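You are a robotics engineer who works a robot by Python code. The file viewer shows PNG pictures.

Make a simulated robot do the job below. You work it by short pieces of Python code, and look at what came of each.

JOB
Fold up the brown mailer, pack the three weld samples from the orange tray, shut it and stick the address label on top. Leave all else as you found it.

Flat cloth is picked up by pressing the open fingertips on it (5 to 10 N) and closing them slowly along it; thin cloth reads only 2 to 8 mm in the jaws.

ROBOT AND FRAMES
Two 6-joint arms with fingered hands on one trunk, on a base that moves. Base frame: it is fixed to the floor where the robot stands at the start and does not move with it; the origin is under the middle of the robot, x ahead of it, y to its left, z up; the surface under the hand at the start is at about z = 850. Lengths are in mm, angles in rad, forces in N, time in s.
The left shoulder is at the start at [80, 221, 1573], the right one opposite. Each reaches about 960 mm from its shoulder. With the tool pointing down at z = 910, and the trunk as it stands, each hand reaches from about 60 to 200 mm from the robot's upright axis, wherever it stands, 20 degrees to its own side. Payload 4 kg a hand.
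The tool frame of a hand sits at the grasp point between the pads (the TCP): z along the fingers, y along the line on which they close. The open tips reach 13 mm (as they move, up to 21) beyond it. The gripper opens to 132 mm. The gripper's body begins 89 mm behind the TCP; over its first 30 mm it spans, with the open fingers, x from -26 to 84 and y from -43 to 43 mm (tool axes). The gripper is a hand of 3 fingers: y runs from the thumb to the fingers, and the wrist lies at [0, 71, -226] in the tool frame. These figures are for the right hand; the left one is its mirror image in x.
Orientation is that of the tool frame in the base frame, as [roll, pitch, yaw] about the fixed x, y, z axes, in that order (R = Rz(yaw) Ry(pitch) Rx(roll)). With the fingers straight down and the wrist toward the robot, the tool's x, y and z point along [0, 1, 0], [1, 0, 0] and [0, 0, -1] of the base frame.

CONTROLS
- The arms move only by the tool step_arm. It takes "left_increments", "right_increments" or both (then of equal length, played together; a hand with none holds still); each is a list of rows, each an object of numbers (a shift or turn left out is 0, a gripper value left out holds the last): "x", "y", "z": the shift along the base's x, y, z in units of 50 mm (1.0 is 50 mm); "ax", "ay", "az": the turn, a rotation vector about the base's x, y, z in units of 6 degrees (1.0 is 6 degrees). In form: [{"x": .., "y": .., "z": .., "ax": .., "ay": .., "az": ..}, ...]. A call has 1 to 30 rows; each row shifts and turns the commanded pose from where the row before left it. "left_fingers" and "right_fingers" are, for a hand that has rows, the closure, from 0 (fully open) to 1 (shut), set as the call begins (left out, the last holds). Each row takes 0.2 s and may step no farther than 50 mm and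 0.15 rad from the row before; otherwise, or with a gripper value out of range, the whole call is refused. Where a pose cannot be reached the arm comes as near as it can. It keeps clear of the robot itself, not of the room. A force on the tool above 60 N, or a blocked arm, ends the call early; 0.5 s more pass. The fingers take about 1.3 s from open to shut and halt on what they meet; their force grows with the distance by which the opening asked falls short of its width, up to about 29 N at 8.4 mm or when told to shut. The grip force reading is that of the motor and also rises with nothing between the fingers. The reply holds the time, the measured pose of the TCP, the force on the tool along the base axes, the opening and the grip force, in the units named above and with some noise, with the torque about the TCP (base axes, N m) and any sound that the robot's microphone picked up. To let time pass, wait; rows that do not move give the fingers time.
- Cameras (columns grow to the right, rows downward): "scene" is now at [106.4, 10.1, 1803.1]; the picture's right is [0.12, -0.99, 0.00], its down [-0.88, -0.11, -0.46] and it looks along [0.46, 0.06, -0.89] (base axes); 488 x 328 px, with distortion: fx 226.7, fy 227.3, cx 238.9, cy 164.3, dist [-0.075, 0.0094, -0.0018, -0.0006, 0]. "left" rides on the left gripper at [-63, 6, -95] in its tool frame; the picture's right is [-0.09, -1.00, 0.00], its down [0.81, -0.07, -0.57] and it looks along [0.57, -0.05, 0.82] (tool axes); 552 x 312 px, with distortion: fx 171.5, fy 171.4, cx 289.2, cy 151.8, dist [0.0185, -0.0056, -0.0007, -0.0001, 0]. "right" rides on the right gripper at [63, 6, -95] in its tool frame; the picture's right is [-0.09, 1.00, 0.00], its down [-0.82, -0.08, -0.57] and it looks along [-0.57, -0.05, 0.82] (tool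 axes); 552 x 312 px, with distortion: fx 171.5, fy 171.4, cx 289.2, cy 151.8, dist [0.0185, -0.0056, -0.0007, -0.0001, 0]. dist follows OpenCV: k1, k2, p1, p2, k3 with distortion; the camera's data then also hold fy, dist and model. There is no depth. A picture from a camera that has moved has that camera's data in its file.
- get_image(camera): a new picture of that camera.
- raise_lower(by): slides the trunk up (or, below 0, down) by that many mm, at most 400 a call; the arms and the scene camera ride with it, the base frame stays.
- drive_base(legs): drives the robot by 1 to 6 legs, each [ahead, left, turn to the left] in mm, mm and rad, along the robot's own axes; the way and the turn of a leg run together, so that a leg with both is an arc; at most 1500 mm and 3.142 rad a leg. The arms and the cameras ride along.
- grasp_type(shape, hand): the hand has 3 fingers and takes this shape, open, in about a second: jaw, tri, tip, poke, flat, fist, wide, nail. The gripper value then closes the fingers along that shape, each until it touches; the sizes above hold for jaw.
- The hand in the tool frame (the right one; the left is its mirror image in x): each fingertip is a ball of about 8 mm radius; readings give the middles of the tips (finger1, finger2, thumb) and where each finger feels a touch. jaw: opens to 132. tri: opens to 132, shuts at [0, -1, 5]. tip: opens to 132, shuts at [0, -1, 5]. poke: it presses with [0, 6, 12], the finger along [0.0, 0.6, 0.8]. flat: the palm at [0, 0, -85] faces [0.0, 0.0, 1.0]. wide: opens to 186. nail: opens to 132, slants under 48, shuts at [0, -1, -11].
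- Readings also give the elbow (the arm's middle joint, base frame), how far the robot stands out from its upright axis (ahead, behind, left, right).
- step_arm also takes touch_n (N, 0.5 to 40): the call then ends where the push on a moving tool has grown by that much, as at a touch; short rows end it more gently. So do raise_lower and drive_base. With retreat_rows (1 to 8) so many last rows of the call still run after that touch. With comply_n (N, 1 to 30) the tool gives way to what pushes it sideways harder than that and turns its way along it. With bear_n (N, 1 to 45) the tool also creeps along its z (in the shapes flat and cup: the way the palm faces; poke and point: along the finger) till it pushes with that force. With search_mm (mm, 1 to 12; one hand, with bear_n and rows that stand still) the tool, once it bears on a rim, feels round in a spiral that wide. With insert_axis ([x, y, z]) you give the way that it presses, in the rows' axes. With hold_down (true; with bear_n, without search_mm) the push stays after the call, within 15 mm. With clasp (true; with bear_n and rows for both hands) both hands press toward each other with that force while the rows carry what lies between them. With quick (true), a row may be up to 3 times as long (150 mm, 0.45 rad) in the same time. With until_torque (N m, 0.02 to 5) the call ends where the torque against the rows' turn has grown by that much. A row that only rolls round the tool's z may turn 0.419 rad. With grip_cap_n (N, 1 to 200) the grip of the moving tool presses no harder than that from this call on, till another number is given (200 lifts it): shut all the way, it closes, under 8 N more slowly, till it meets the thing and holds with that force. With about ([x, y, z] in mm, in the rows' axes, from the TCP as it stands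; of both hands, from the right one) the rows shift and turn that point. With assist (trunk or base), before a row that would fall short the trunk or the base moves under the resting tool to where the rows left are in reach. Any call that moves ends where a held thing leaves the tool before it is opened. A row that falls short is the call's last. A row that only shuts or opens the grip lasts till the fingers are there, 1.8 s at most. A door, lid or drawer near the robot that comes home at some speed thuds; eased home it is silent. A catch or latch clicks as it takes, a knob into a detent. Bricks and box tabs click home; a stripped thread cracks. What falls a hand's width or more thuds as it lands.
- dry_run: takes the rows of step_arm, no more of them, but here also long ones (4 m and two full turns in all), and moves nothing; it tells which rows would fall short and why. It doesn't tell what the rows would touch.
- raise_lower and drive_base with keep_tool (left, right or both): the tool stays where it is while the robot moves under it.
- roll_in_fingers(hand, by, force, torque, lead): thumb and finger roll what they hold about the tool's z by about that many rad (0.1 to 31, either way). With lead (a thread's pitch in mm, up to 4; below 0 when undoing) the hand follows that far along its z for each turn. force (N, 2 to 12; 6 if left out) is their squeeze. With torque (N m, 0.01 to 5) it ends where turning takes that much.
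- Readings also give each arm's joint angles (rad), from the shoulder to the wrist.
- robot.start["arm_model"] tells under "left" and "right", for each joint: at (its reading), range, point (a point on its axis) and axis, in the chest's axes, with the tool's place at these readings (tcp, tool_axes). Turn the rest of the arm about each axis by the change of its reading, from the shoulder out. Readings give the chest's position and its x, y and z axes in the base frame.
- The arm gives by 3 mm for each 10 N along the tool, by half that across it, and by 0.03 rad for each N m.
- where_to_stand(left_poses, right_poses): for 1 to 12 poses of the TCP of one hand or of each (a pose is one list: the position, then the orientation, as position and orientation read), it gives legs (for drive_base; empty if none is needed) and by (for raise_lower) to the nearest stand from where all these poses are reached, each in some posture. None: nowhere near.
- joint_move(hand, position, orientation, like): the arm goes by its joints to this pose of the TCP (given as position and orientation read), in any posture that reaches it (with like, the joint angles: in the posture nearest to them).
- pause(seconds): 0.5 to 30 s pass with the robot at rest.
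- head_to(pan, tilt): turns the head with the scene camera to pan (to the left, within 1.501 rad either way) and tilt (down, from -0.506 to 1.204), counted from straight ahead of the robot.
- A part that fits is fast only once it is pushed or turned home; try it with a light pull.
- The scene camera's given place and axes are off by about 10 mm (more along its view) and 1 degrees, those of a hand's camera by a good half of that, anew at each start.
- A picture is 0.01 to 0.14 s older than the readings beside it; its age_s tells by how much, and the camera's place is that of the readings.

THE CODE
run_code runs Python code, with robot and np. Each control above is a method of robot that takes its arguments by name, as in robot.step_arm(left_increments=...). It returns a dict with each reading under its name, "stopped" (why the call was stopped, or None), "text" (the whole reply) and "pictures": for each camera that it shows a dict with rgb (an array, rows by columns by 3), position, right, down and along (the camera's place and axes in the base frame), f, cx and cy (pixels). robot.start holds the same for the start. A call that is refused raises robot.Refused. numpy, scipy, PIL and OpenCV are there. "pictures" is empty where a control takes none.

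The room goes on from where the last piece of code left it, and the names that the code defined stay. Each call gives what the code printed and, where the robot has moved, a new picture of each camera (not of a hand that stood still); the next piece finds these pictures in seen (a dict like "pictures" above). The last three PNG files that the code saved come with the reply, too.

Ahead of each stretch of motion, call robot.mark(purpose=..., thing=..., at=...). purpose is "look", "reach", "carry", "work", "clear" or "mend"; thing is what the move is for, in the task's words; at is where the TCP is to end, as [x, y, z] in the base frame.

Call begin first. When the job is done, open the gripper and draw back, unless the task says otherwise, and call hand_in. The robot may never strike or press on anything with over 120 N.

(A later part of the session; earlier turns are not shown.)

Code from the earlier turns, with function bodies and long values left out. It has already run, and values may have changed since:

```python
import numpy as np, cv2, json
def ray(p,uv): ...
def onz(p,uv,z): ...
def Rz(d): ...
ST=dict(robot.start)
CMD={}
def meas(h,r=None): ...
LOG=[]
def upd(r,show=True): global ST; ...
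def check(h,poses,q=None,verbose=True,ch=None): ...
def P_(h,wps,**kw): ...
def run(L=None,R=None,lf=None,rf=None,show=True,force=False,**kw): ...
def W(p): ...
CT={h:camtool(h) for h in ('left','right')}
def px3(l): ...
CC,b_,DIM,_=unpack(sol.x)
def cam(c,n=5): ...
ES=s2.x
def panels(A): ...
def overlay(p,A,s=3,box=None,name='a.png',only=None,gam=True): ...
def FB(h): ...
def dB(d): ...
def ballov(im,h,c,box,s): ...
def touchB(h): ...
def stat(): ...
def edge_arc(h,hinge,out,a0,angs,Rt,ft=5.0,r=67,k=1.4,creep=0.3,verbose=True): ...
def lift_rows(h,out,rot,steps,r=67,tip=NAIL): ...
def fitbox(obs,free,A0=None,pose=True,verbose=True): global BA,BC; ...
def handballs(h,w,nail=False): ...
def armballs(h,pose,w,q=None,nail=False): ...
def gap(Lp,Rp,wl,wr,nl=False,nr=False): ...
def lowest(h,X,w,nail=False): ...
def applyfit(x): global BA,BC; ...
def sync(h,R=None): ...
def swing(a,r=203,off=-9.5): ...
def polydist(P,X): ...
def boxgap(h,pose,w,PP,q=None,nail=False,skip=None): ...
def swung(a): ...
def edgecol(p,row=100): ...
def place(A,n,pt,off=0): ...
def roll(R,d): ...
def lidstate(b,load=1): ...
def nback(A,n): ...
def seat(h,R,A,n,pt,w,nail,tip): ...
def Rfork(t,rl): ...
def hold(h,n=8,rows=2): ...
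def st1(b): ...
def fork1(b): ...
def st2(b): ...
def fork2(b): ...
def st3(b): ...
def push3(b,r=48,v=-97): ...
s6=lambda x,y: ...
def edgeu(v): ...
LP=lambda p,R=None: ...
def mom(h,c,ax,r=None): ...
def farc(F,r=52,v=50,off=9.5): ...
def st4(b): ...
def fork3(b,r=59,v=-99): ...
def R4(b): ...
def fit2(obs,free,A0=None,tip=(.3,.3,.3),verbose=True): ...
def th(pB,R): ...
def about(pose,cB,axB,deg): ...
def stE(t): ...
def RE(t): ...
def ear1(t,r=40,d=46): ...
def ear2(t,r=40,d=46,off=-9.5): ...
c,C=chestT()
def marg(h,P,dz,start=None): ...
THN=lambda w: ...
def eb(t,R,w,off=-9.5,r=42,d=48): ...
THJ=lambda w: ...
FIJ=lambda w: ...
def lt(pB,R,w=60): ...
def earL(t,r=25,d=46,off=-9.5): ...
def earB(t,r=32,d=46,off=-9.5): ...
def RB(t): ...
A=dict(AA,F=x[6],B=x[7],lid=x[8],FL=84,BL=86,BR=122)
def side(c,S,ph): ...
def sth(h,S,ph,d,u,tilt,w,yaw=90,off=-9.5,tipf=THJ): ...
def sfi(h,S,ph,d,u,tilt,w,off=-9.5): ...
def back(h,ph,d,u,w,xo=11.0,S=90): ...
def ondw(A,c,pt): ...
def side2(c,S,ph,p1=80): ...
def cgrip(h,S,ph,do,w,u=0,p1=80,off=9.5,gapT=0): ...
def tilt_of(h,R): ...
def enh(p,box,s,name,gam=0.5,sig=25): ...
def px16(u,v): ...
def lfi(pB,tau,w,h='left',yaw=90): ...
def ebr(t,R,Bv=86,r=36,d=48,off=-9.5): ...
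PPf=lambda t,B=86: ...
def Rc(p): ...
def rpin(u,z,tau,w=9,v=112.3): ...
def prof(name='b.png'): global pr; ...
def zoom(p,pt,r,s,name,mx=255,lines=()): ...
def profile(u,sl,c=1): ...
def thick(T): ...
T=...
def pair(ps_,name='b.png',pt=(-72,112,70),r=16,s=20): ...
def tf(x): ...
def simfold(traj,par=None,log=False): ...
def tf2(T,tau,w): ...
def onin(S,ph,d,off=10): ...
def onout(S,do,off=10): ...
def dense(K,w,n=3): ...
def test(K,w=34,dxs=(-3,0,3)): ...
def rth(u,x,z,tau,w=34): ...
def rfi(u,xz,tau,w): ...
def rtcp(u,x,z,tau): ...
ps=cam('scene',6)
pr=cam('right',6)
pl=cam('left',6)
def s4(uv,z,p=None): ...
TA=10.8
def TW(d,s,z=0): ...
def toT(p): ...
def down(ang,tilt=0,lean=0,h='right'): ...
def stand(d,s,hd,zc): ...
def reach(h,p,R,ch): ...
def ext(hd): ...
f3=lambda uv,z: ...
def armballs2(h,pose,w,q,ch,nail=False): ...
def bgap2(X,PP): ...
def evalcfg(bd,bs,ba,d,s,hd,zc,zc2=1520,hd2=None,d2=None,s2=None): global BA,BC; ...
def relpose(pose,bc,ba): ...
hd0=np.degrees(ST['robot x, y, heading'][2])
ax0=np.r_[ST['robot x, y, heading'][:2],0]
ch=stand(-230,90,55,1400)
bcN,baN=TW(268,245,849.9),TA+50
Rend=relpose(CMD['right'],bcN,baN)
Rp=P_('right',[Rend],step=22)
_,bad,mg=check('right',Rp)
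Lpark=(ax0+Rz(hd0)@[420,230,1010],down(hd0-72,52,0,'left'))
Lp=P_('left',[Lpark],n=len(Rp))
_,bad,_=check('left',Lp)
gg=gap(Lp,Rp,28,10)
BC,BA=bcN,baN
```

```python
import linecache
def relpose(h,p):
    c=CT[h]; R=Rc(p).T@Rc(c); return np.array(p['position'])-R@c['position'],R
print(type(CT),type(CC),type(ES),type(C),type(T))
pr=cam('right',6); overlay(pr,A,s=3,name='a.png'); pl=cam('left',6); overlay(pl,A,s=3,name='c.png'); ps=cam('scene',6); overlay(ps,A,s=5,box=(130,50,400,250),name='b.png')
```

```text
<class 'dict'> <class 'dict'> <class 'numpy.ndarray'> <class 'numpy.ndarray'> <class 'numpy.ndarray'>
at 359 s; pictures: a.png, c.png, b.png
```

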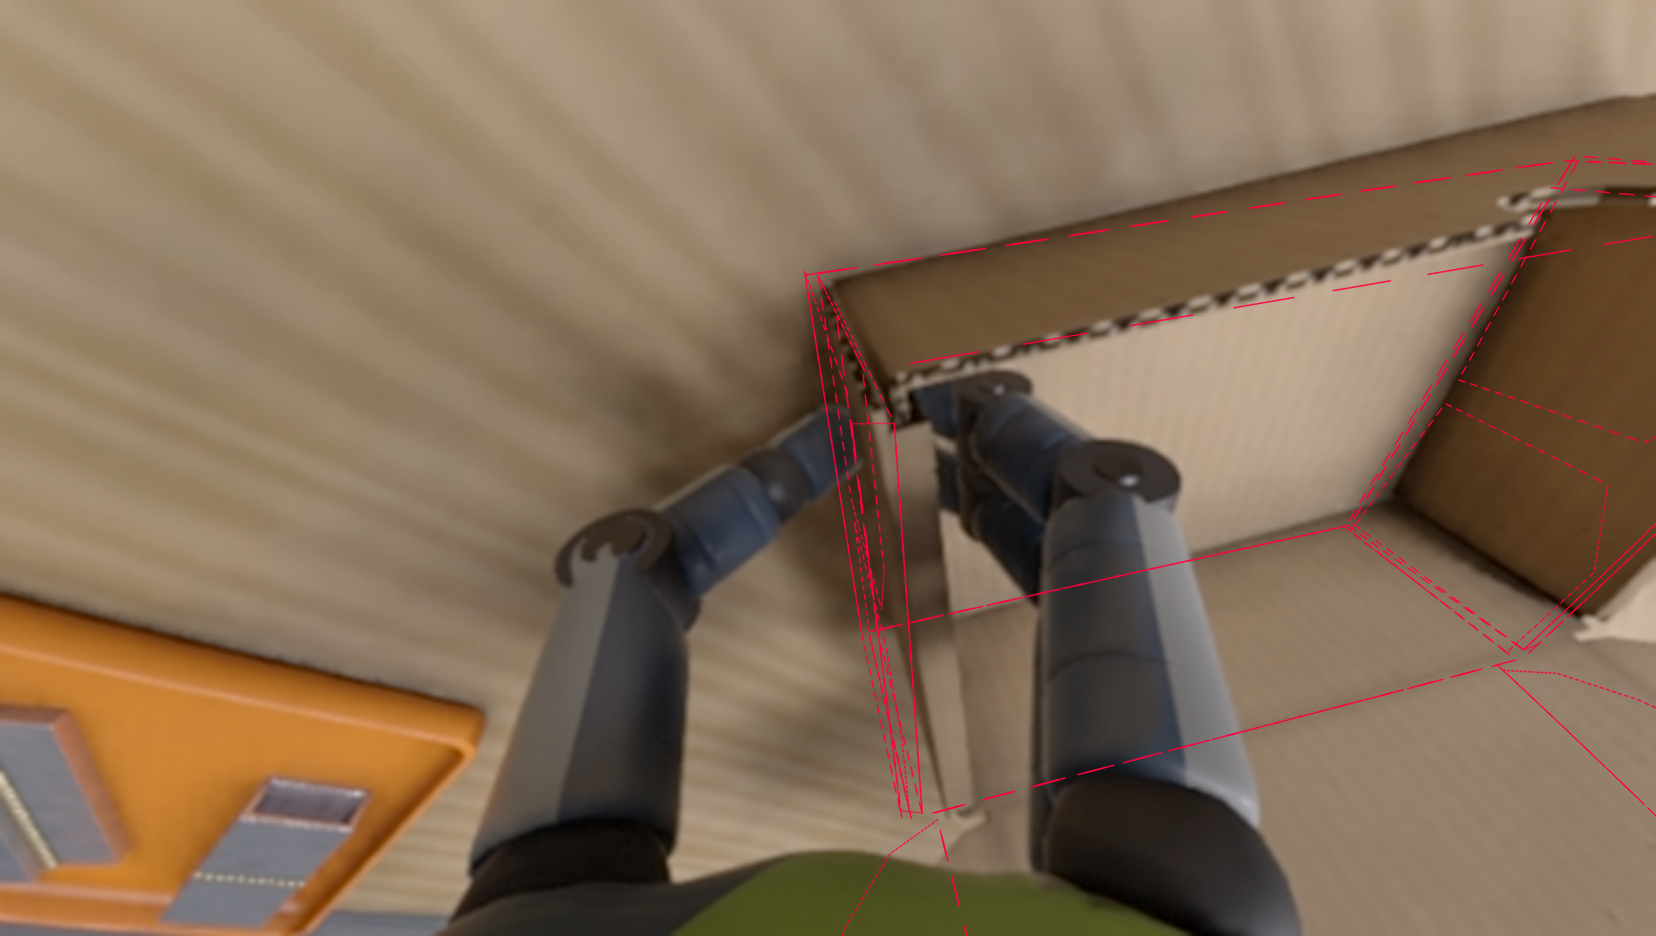

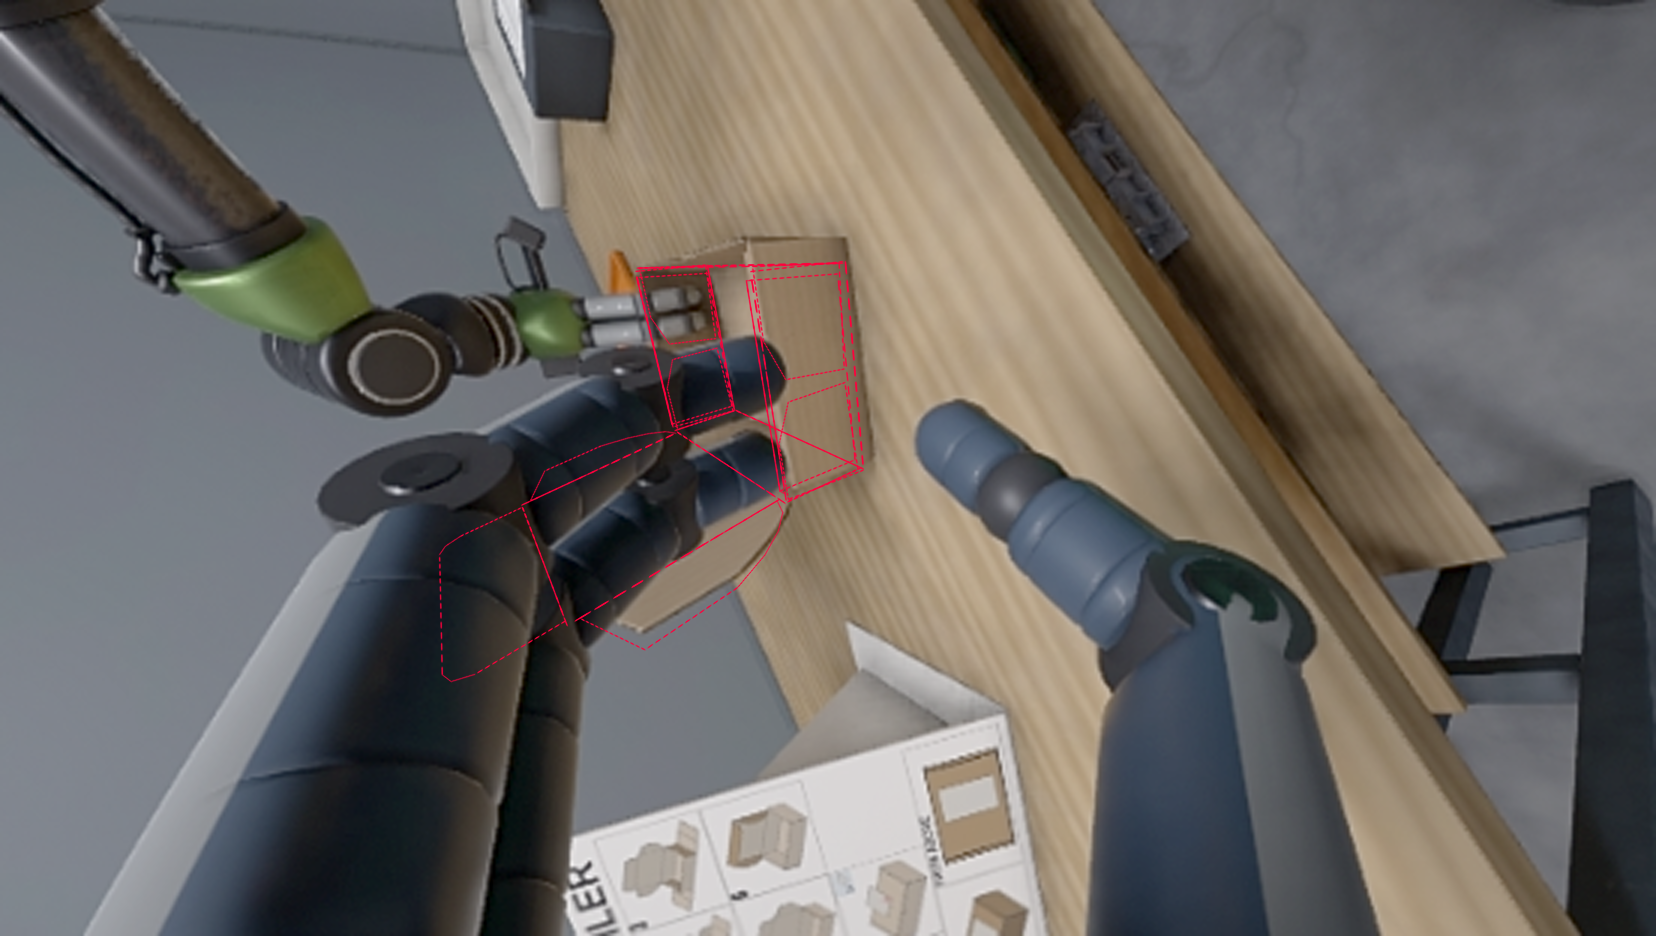

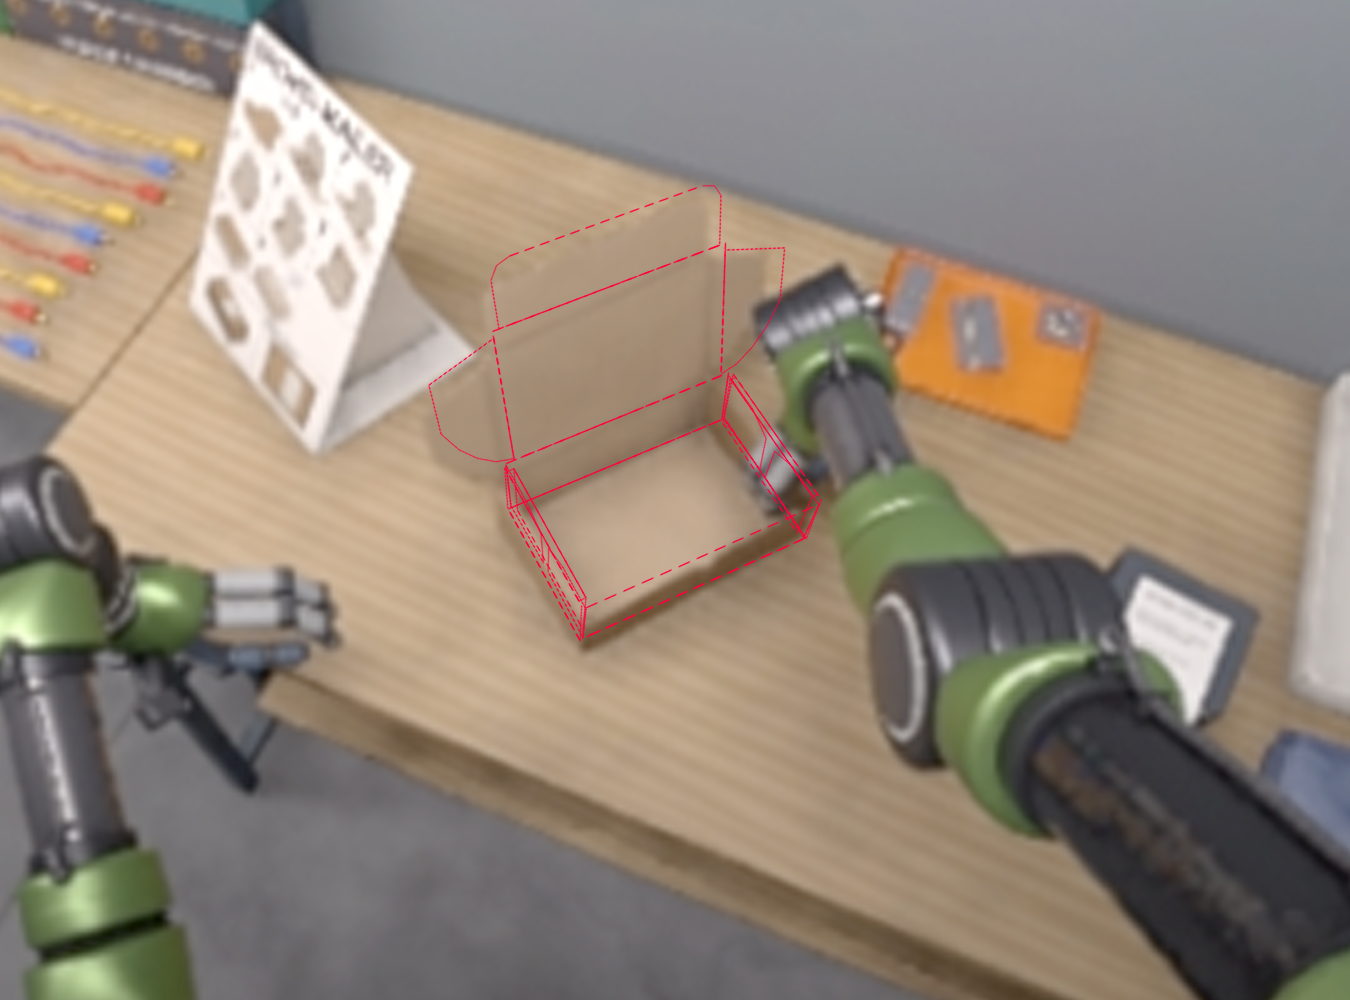

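```python
def tri(*pairs):
    M=np.zeros((3,3)); b=np.zeros(3); Ls=[]
    for p,uv in pairs:
        d=ray(p,np.array(uv,float))[0]; d=d/np.linalg.norm(d); Q=np.eye(3)-np.outer(d,d); M+=Q; b+=Q@np.array(p['position']); Ls.append((Q,np.array(p['position'])))
    X=np.linalg.solve(M,b); return X,[round(float(np.linalg.norm(Q@(X-o))),1) for Q,o in Ls]
sc=np.array([262,708])/5-0.4+[130,50]
for nm,uv in (('lower',(1505,552)),('upper',(1466,708))):
    X,e=tri((pl,px3(uv)),(ps,sc)); print(nm,toT(X).round(0),e)
# heights at which each shelf edge runs parallel to / meets the scene's view of it
for nm,pts in (('lower',((1505,552),(1290,268),(1092,0))),('upper',((1466,708),(1300,480),(975,10)))):
    for z in (150,250,350,450,550,650):
        print(nm,z,[toT(onz(pl,px3(x),z).ravel())[:2].round(0).tolist() for x in pts],'scene',toT(onz(ps,sc,z).ravel())[:2].round(0))
obs=[(pr,'SR',(-75,-115.5),(826,288)),(pr,'F',(-141,-112.5),(900,383)),(pr,'F',(-141,-11),(1500,203)),(pr,'SR',(75,-183.5),(945,825)),(pr,'B',(74,107.5),(1393,497)),(pr,'B',(142,107.5),(1592,622)),(pl,'SL',(-75,115.5),(847,238)),(pl,'SL',(-75,183.5),(748,240)),(pl,'SL',(75,115.5),(873,460)),(pl,'DL',(260,163.5),(640,630))]
x=fit2(obs,['F','B','lid'],dict(A),tip=(1,1,1)); applyfit(x); A.update(F=x[6],B=x[7],lid=x[8]); print(BC,BA,toT(BC))
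overlay(pl,None,s=6,box=(170,190,370,312),name='a.png')
```

```text
lower [143. 799.  96.] [0.6, 0.6]
upper [-121.  374. 1148.] [19.7, 19.7]
lower 150 [[130.0, 780.0], [132.0, 353.0], [133.0, -154.0]] scene [130. 777.]
lower 250 [[105.0, 742.0], [107.0, 362.0], [108.0, -89.0]] scene [106. 735.]
lower 350 [[80.0, 705.0], [81.0, 372.0], [82.0, -24.0]] scene [ 82. 693.]
lower 450 [[54.0, 668.0], [56.0, 381.0], [56.0, 41.0]] scene [ 59. 651.]
lower 550 [[29.0, 630.0], [30.0, 391.0], [31.0, 106.0]] scene [ 35. 610.]
lower 650 [[4.0, 593.0], [5.0, 400.0], [5.0, 171.0]] scene [ 11. 568.]
upper 150 [[260.0, 977.0], [268.0, 626.0], [274.0, -347.0]] scene [130. 777.]
upper 250 [[220.0, 918.0], [228.0, 605.0], [233.0, -261.0]] scene [106. 735.]
upper 350 [[181.0, 859.0], [187.0, 585.0], [192.0, -174.0]] scene [ 82. 693.]
upper 450 [[141.0, 800.0], [147.0, 564.0], [151.0, -88.0]] scene [ 59. 651.]
upper 550 [[102.0, 741.0], [106.0, 544.0], [110.0, -2.0]] scene [ 35. 610.]
upper 650 [[62.0, 682.0], [66.0, 524.0], [69.0, 84.0]] scene [ 11. 568.]
shift [-4.9 10.1  5.1] pitch,roll,lift [ 1.8 -0.6 -1.2] {'F': 85.2, 'B': 88.5, 'lid': -10.6} res [ 0.   0.6 -2.8 -1.   1.8  5.   6.3 -1.  -1.8  0.4  0.1 -0.   0.2 -0.8  0.9 -0.4 -0.5 -0.9 -0.5  0.3]
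[587.1 214.5 849.9] 65.94399521423588 [257.1 247.7 849.9]
at 359 s; pictures: a.png
```

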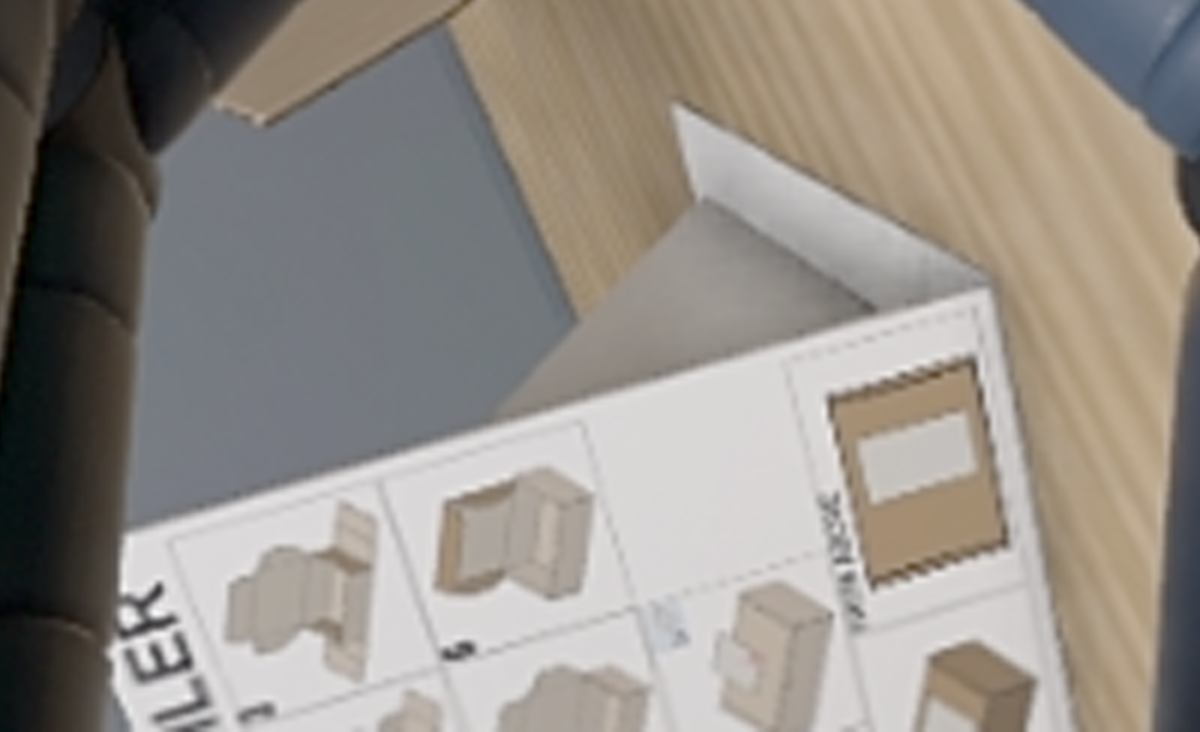

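```python
res=[]
for hd in (35,45,55):
  for d in (-230,-200):
    for s0 in (0,40):
      for zc in (1380,1420,1460):
        s=s0-(80*np.sin(np.radians(hd))-221*np.cos(np.radians(hd)))
        ch=stand(d,s,hd,zc); mm=lambda p,R: round(float(reach('right',p,R,ch)[1]),2)
        pk=[mm(np.array(p)+Rz(TA)@[20,10,0],down(a)) for p,a in (((970,139,869),100),((971,63,869),125),((1031,-5,880),140))]
        if min(pk)<0.05: continue
        pc=[mm(W((-5,v,z)),down(BA+90+dg)) for v,z,dg in ((-45,22,0),(45,22,10),(-30,105,10),(45,105,20))]
        res.append((min(pk+pc),hd,d,round(s),zc,pk,pc))
res.sort(key=lambda t:-t[0])
for x in res[:10]: print(x)
```

```text
(0.18, 45, -200, 140, 1420, [0.18, 0.64, 0.76], [0.35, 0.28, 0.23, 0.19])
(0.17, 55, -200, 101, 1420, [0.42, 0.61, 0.84], [0.33, 0.25, 0.21, 0.17])
(0.13, 55, -200, 61, 1420, [0.36, 0.58, 0.85], [0.27, 0.21, 0.16, 0.13])
(0.11, 55, -230, 101, 1380, [0.36, 0.58, 0.79], [0.27, 0.21, 0.14, 0.11])
(0.09, 45, -200, 140, 1380, [0.35, 0.55, 0.79], [0.25, 0.18, 0.13, 0.09])
(0.06, 45, -200, 100, 1380, [0.36, 0.52, 0.78], [0.2, 0.14, 0.09, 0.06])
(0.06, 55, -200, 101, 1380, [0.29, 0.52, 0.77], [0.23, 0.16, 0.11, 0.06])
(0.03, 55, -200, 61, 1380, [0.29, 0.49, 0.74], [0.18, 0.12, 0.06, 0.03])
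at 359 s; pictures: none, as the robot has not moved
```

```python
stat()
p,R=CMD['right']
wait=(TW(405,10,1060),down(135))
wps=[(p+np.array([0,0,6]),R),(p+dB((0,-2,85)),R),(p+dB((-25,-45,140)),down(148,6)),wait]
Rp=[CMD['right']]+P_('right',wps,step=40)
qs,bad,mg=check('right',Rp); PP=panels(A); print([min(boxgap('right',x,34,PP,q).items(),key=lambda t:t[1]) for x,q in zip(Rp,qs)])
print(reach('right',*wait,stand(-200,112,52,1518)),reach('right',wait[0]-[0,0,98],wait[1],stand(-200,112,52,1420)))
assert not bad
robot.mark(purpose='reach',thing="weld samples in the orange tray",at=wait[0].round().tolist())
r=run(R=Rp,rf=1-34/132,grip_cap_n=200)
x0,y0,h0=ST['robot x, y, heading']; tgt=TW(-200,112); dl=(tgt-[x0,y0,0])@Rz(np.degrees(h0)); turn=np.radians(TA+52)-h0
print(dl,turn)
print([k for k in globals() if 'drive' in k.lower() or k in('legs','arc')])
```

```text
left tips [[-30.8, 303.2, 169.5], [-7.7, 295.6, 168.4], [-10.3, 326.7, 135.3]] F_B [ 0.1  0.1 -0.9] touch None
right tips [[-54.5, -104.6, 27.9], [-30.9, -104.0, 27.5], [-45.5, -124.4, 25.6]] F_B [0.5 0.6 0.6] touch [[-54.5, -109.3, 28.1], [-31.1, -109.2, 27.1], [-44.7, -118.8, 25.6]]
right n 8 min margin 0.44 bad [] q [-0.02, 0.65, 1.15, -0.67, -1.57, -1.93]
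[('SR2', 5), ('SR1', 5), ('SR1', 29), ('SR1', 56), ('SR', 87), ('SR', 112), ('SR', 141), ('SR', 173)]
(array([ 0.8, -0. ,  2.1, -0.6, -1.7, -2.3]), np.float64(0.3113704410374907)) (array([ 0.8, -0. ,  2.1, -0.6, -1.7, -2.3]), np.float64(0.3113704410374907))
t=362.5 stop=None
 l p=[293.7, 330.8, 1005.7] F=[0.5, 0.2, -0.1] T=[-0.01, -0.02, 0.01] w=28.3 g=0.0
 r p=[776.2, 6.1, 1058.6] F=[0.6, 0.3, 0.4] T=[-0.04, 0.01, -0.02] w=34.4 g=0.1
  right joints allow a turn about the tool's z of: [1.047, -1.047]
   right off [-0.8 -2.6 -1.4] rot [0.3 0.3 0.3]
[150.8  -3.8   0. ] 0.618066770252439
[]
at 363 s; pictures: scene, right
```

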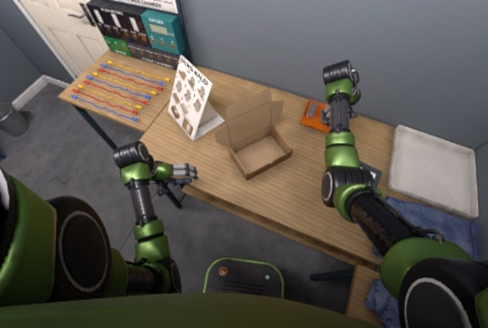

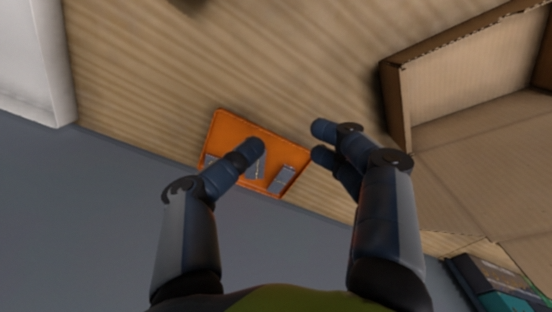

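```python
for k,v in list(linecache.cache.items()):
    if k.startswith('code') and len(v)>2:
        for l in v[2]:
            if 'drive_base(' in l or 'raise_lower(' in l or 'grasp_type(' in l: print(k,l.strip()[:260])
prev=None
for r_ in LOG:
    x=r_['robot x, y, heading']
    if prev is not None and np.abs(np.array(x)-prev[0])@[1,1,300]>8: print(prev,'->',x,r_['clock'])
    prev=(np.array(x),r_['clock'])
ps_old=cam('scene',6); pr_w=cam('right',6)
```

```text
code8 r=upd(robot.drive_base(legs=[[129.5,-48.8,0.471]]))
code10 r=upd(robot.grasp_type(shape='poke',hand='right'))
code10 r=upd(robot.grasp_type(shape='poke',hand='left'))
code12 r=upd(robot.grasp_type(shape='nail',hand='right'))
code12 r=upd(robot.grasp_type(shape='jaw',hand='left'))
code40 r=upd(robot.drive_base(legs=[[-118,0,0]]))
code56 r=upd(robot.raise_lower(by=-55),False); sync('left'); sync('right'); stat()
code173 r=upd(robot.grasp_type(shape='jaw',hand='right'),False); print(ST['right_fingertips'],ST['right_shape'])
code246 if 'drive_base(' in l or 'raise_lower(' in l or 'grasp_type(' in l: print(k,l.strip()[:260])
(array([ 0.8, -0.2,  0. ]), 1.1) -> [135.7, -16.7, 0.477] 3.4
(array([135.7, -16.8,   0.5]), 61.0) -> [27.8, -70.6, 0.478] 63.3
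at 363 s; pictures: none, as the robot has not moved
```

```python
leg=Rz(-np.degrees(turn)/2)@dl/np.sinc(turn/2/np.pi)
print(leg)
robot.mark(purpose='reach',thing="weld samples in the orange tray",at=wait[0].round().tolist())
r=upd(robot.drive_base(legs=[[round(leg[0],1),round(leg[1],1),round(turn,3)]],keep_tool='right'))
print(ST['robot x, y, heading'],toT(np.r_[ST['robot x, y, heading'][:2],0]),ST['chest position'])
CMD['left']=meas('left'); CMD['right']=meas('right')
assert not r['stopped']
r=upd(robot.grasp_type(shape='nail',hand='right'),False)
robot.mark(purpose='reach',thing="weld samples in the orange tray",at=(wait[0]-[0,0,98]).round().tolist())
r=upd(robot.raise_lower(by=round(1420-ST['chest position'][2])))
robot.mark(purpose='look',thing="orange tray and mailer",at=meas('right')[0].round().tolist())
r=upd(robot.head_to(pan=-0.5,tilt=0.95),False)
CMD['left']=meas('left'); CMD['right']=meas('right')
print(ST['chest position'],toT(meas('right')[0]),toT(meas('left')[0]))
ps=cam('scene',6); overlay(ps,A,s=4,name='a.png'); pr=cam('right',6); overlay(pr,A,s=3,name='b.png')
```

```text
[144.8 -50.3   0. ]
t=368.2 stop=None
 l p=[147.9, 477.1, 1005.5] F=[-0.6, 0.2, -0.6] T=[0.0, -0.04, -0.01] w=28.3 g=0.0
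 r p=[777.3, 14.0, 1060.1] F=[0.7, 1.0, -0.1] T=[-0.01, 0.02, 0.01] w=34.4 g=0.1
[168.7, -1.3, 1.107] [-194.4  114.1    0. ] [169.4, 0.3, 1518.5]
t=370.9 stop=None
 l p=[147.6, 478.1, 909.5] F=[1.0, 0.1, 0.4] T=[0.0, -0.01, 0.02] w=28.3 g=0.0
 r p=[778.2, 13.9, 962.1] F=[0.2, -0.6, 0.3] T=[0.01, 0.02, 0.03] w=131.1 g=0.1
[169.0, -0.7, 1420.1] [407.1  13.9 961.8] [-126.   586.8  907.8]
at 372 s; pictures: scene, right, left, a.png, b.png
```

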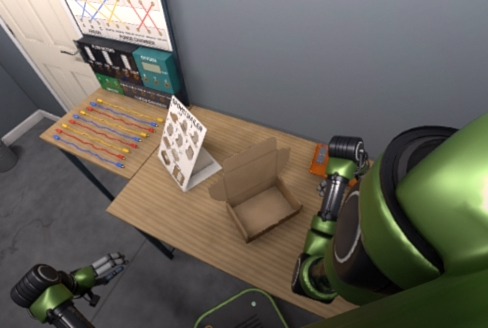

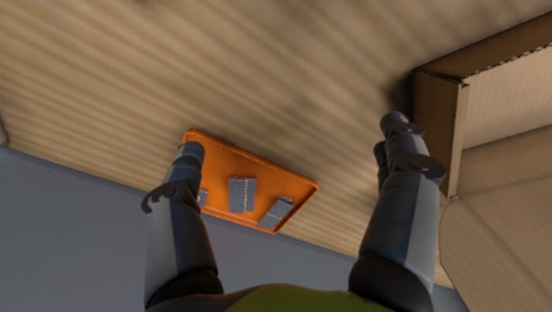

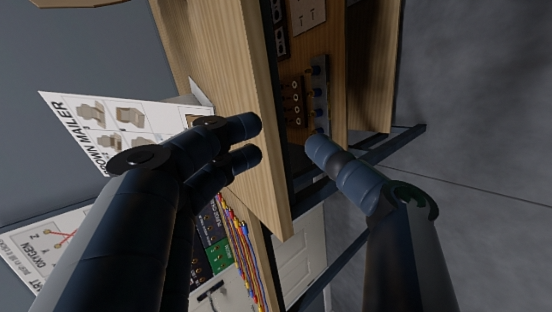

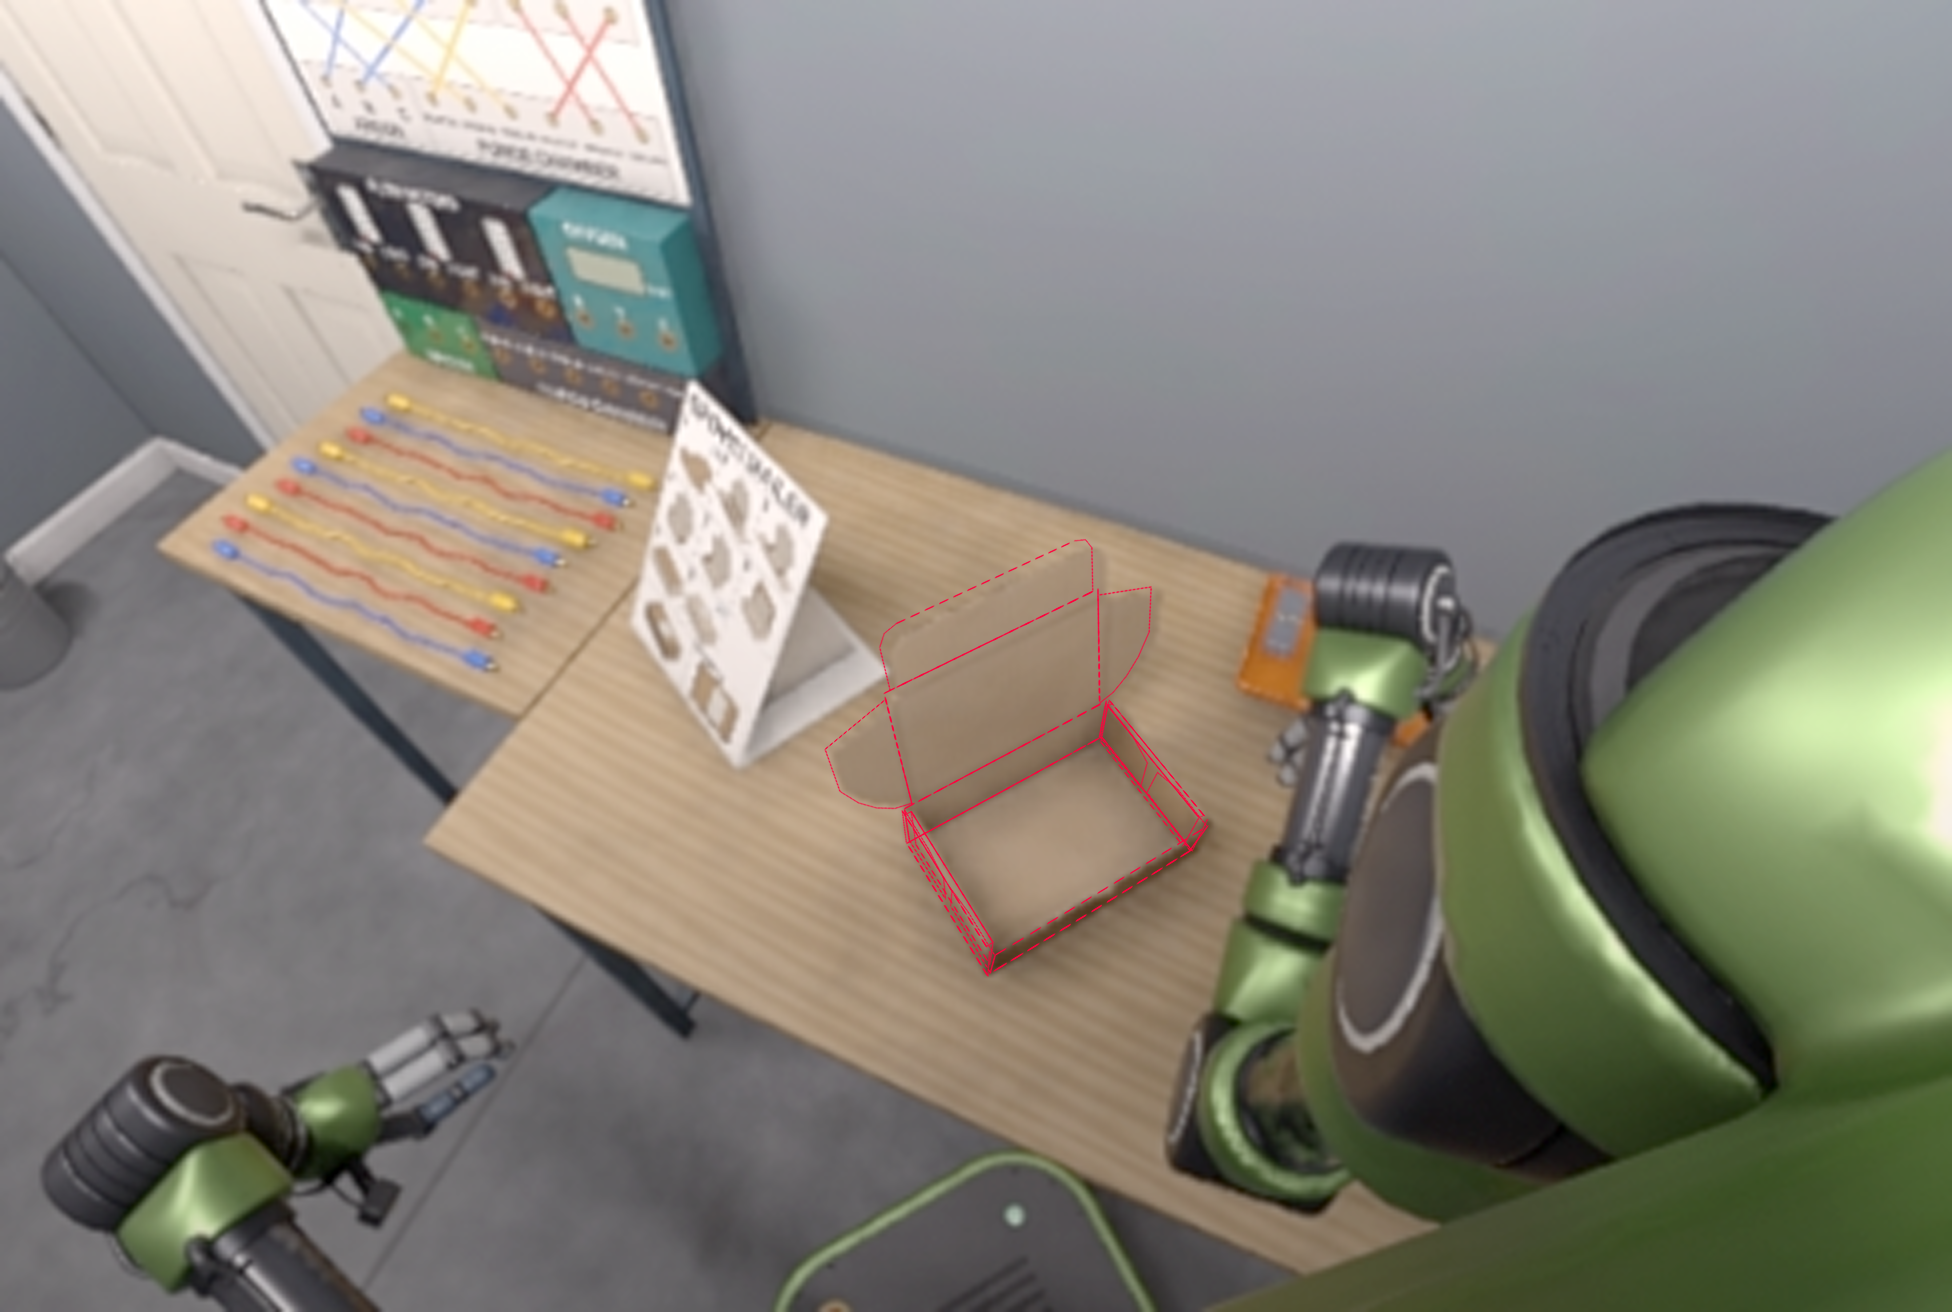

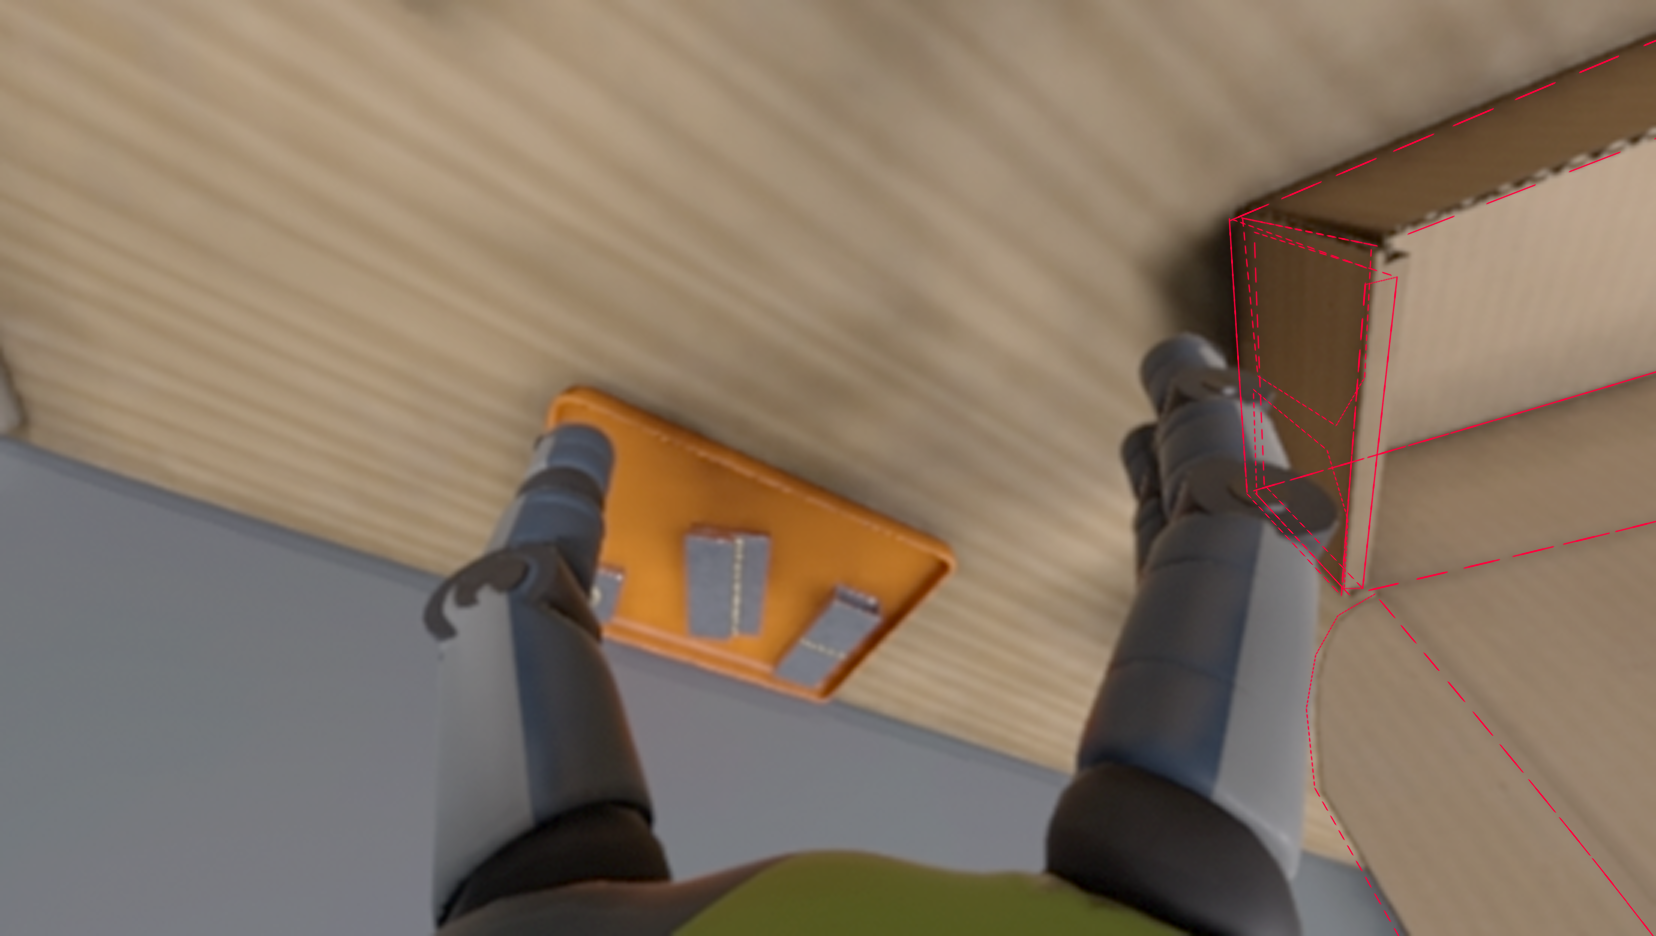

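```python
pr_a=pr
def rect(p,cs,z,s=3):
    X=np.array([onz(p,np.array(c,float)/s-(s-1)/(2*s),z).ravel() for c in cs]); c=X.mean(0)
    ax=((X[2]+X[3])-(X[0]+X[1]))/2; wd=((X[1]+X[2])-(X[0]+X[3]))/2
    return c,np.degrees(np.arctan2(ax[1],ax[0])),np.linalg.norm(ax),np.linalg.norm(wd)
m=rect(pr,[(687,538),(770,536),(757,633),(690,637)],858); l=rect(pr,[(836,600),(880,617),(818,687),(775,672)],857)
print(m,l); print('tray',[onz(pr,px3(x),868).ravel().round(0) for x in ((560,392),(953,555),(825,700))])
hov=(m[0]+np.array([0,0,55]),down(m[1]+90))
Rp=P_('right',[hov],step=40); _,bad,_=check('right',Rp); assert not bad
robot.mark(purpose='reach',thing="middle weld sample (lap joint)",at=hov[0].round().tolist())
r=run(R=Rp,rf=1-56/132)
print(ST['right_fingertips'])
pr=cam('right',8); pr_b=pr; overlay(pr,None,s=3,name='a.png')
```

```text
(array([968.3,  64.8, 858. ]), np.float64(29.768195593452102), np.float64(91.76799743482545), np.float64(46.44563659094463)) (array([974., 147., 857.]), np.float64(11.215505144111619), np.float64(92.42641645311602), np.float64(33.61563718033224))
tray [array([892., -64., 868.]), array([848., 139., 868.]), array([1011.,  177.,  868.])]
right n 6 min margin 0.32 bad [] q [0.81, 0.5, 1.27, -0.68, -1.58, -1.87]
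t=374.1 stop=None
 l p=[147.5, 475.5, 908.0] F=[0.3, 0.2, 0.2] T=[0.02, -0.03, 0.0] w=28.3 g=0.0
 r p=[968.8, 67.0, 912.9] F=[-0.4, -0.3, 0.1] T=[0.0, 0.0, -0.02] w=56.6 g=0.0
  right joints allow a turn about the tool's z of: [0.873, -1.047]
   right off [ 0.5  2.2 -0.1] rot [-0.1 -0.1  0.2]
[[11.3, 35.9, -5.2], [-11.7, 36.8, -4.8], [0.4, -37.3, -6.4]]
at 374 s; pictures: scene, right, a.png
```

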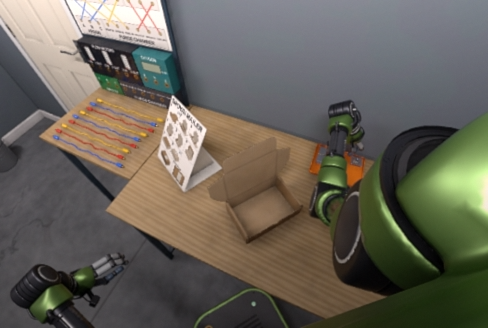

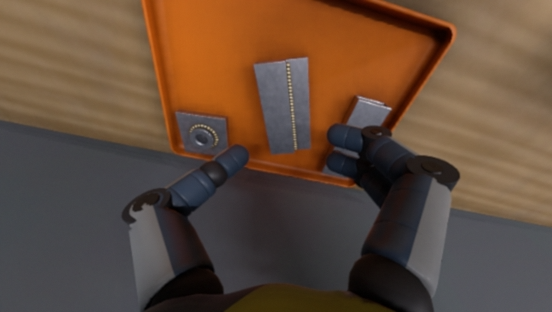

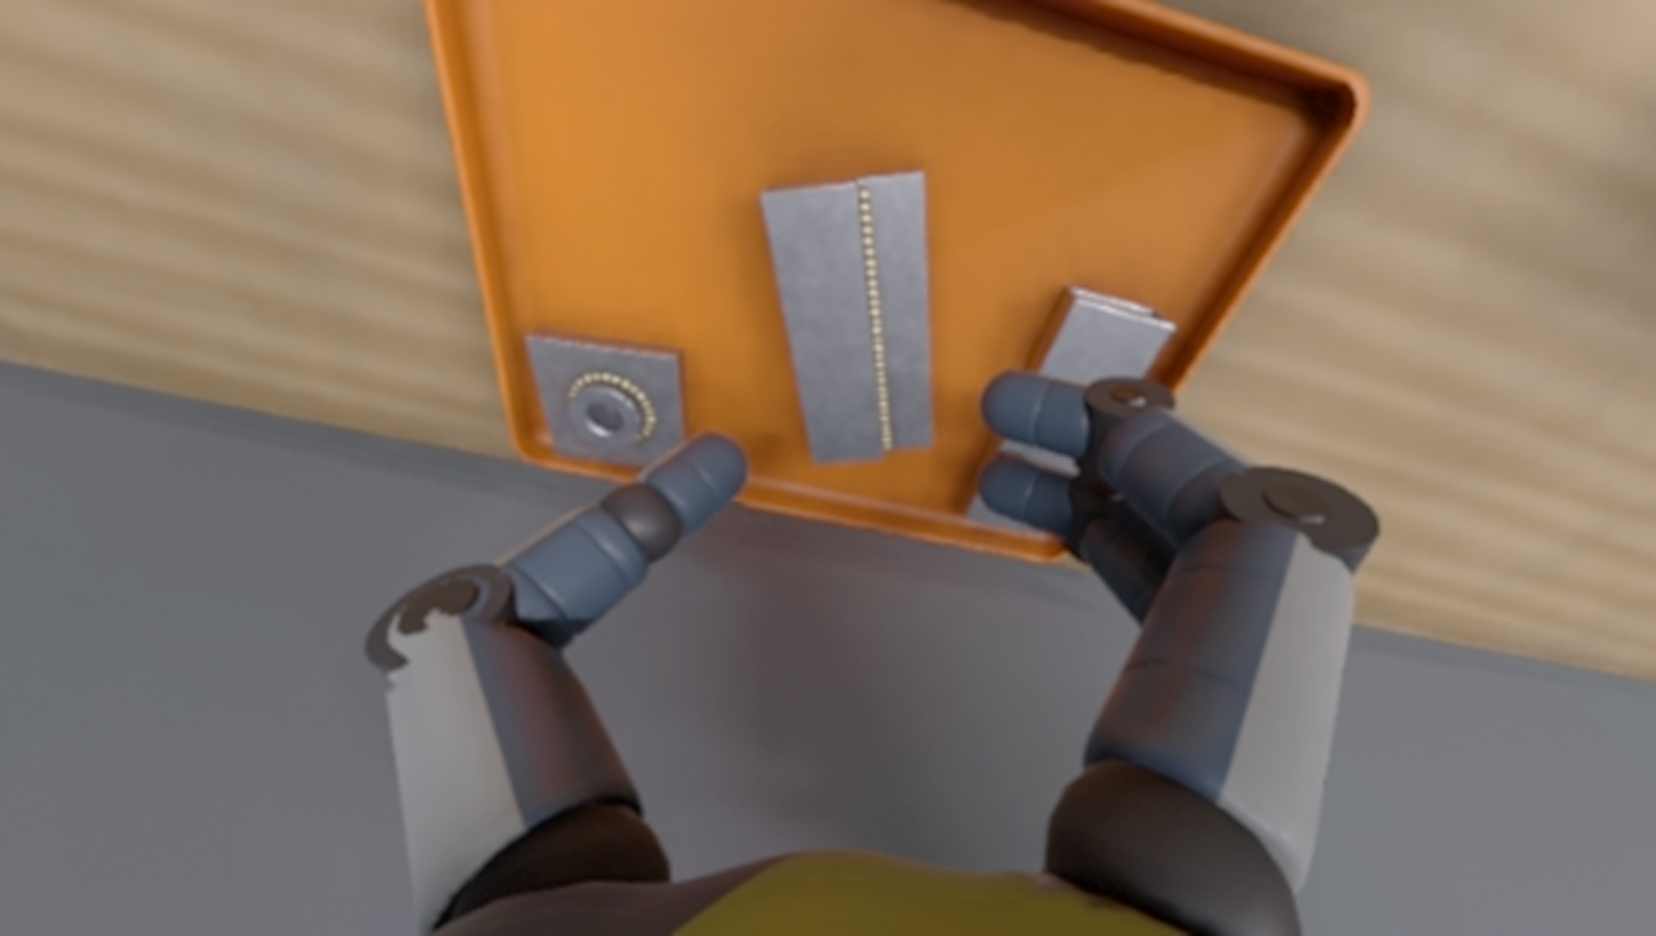

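```python
for nm,a,b in (('m nl',(687,538),(762,193)),('m nr',(770,537),(925,171)),('m fr',(757,633),(932,445)),('m fl',(690,637),(812,463)),('l nl',(838,600),(1075,303)),('l nr',(881,617),(1174,328)),('sq nr',(622,575),(679,354)),('rim nr',(950,558),(1358,88)),('rim fr',(825,698),(1058,557))):
    X,e=tri((pr_a,px3(a)),(pr_b,px3(b))); print(nm,X.round(1),toT(X).round(0),e)
print(rect(pr_b,[(762,193),(925,171),(932,445),(812,463)],858))
overlay(pr_b,None,s=7,box=(160,45,410,195),name='a.png')
overlay(pr_a,None,s=12,box=(185,150,325,245),name='b.png')
```

```text
m nl [934.3  21.4 868.2] [562.  -7. 868.] [0.9, 0.9]
m nr [912.6  58.7 858.5] [548.  34. 859.] [0.8, 0.8]
m fr [991.4 103.5 858. ] [633.  63. 858.] [0.3, 0.3]
m fl [1010.4   65.6  868.5] [645.  22. 869.] [1.5, 1.5]
l nl [923.9 116.6 863.6] [570.  88. 864.] [1.5, 1.5]
l nr [917.6 146.9 864.8] [569. 119. 865.] [0.4, 0.4]
sq nr [993.4   9.9 861.6] [618. -29. 862.] [0.3, 0.3]
rim nr [854.  143.  863.3] [506. 127. 863.] [0.2, 0.2]
rim fr [1017.   180.   862.1] [673. 133. 862.] [0.8, 0.8]
(array([965.1,  61.8, 858. ]), np.float64(29.980155987608526), np.float64(92.59250351617585), np.float64(46.16645071473078))
at 374 s; pictures: a.png, b.png
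```

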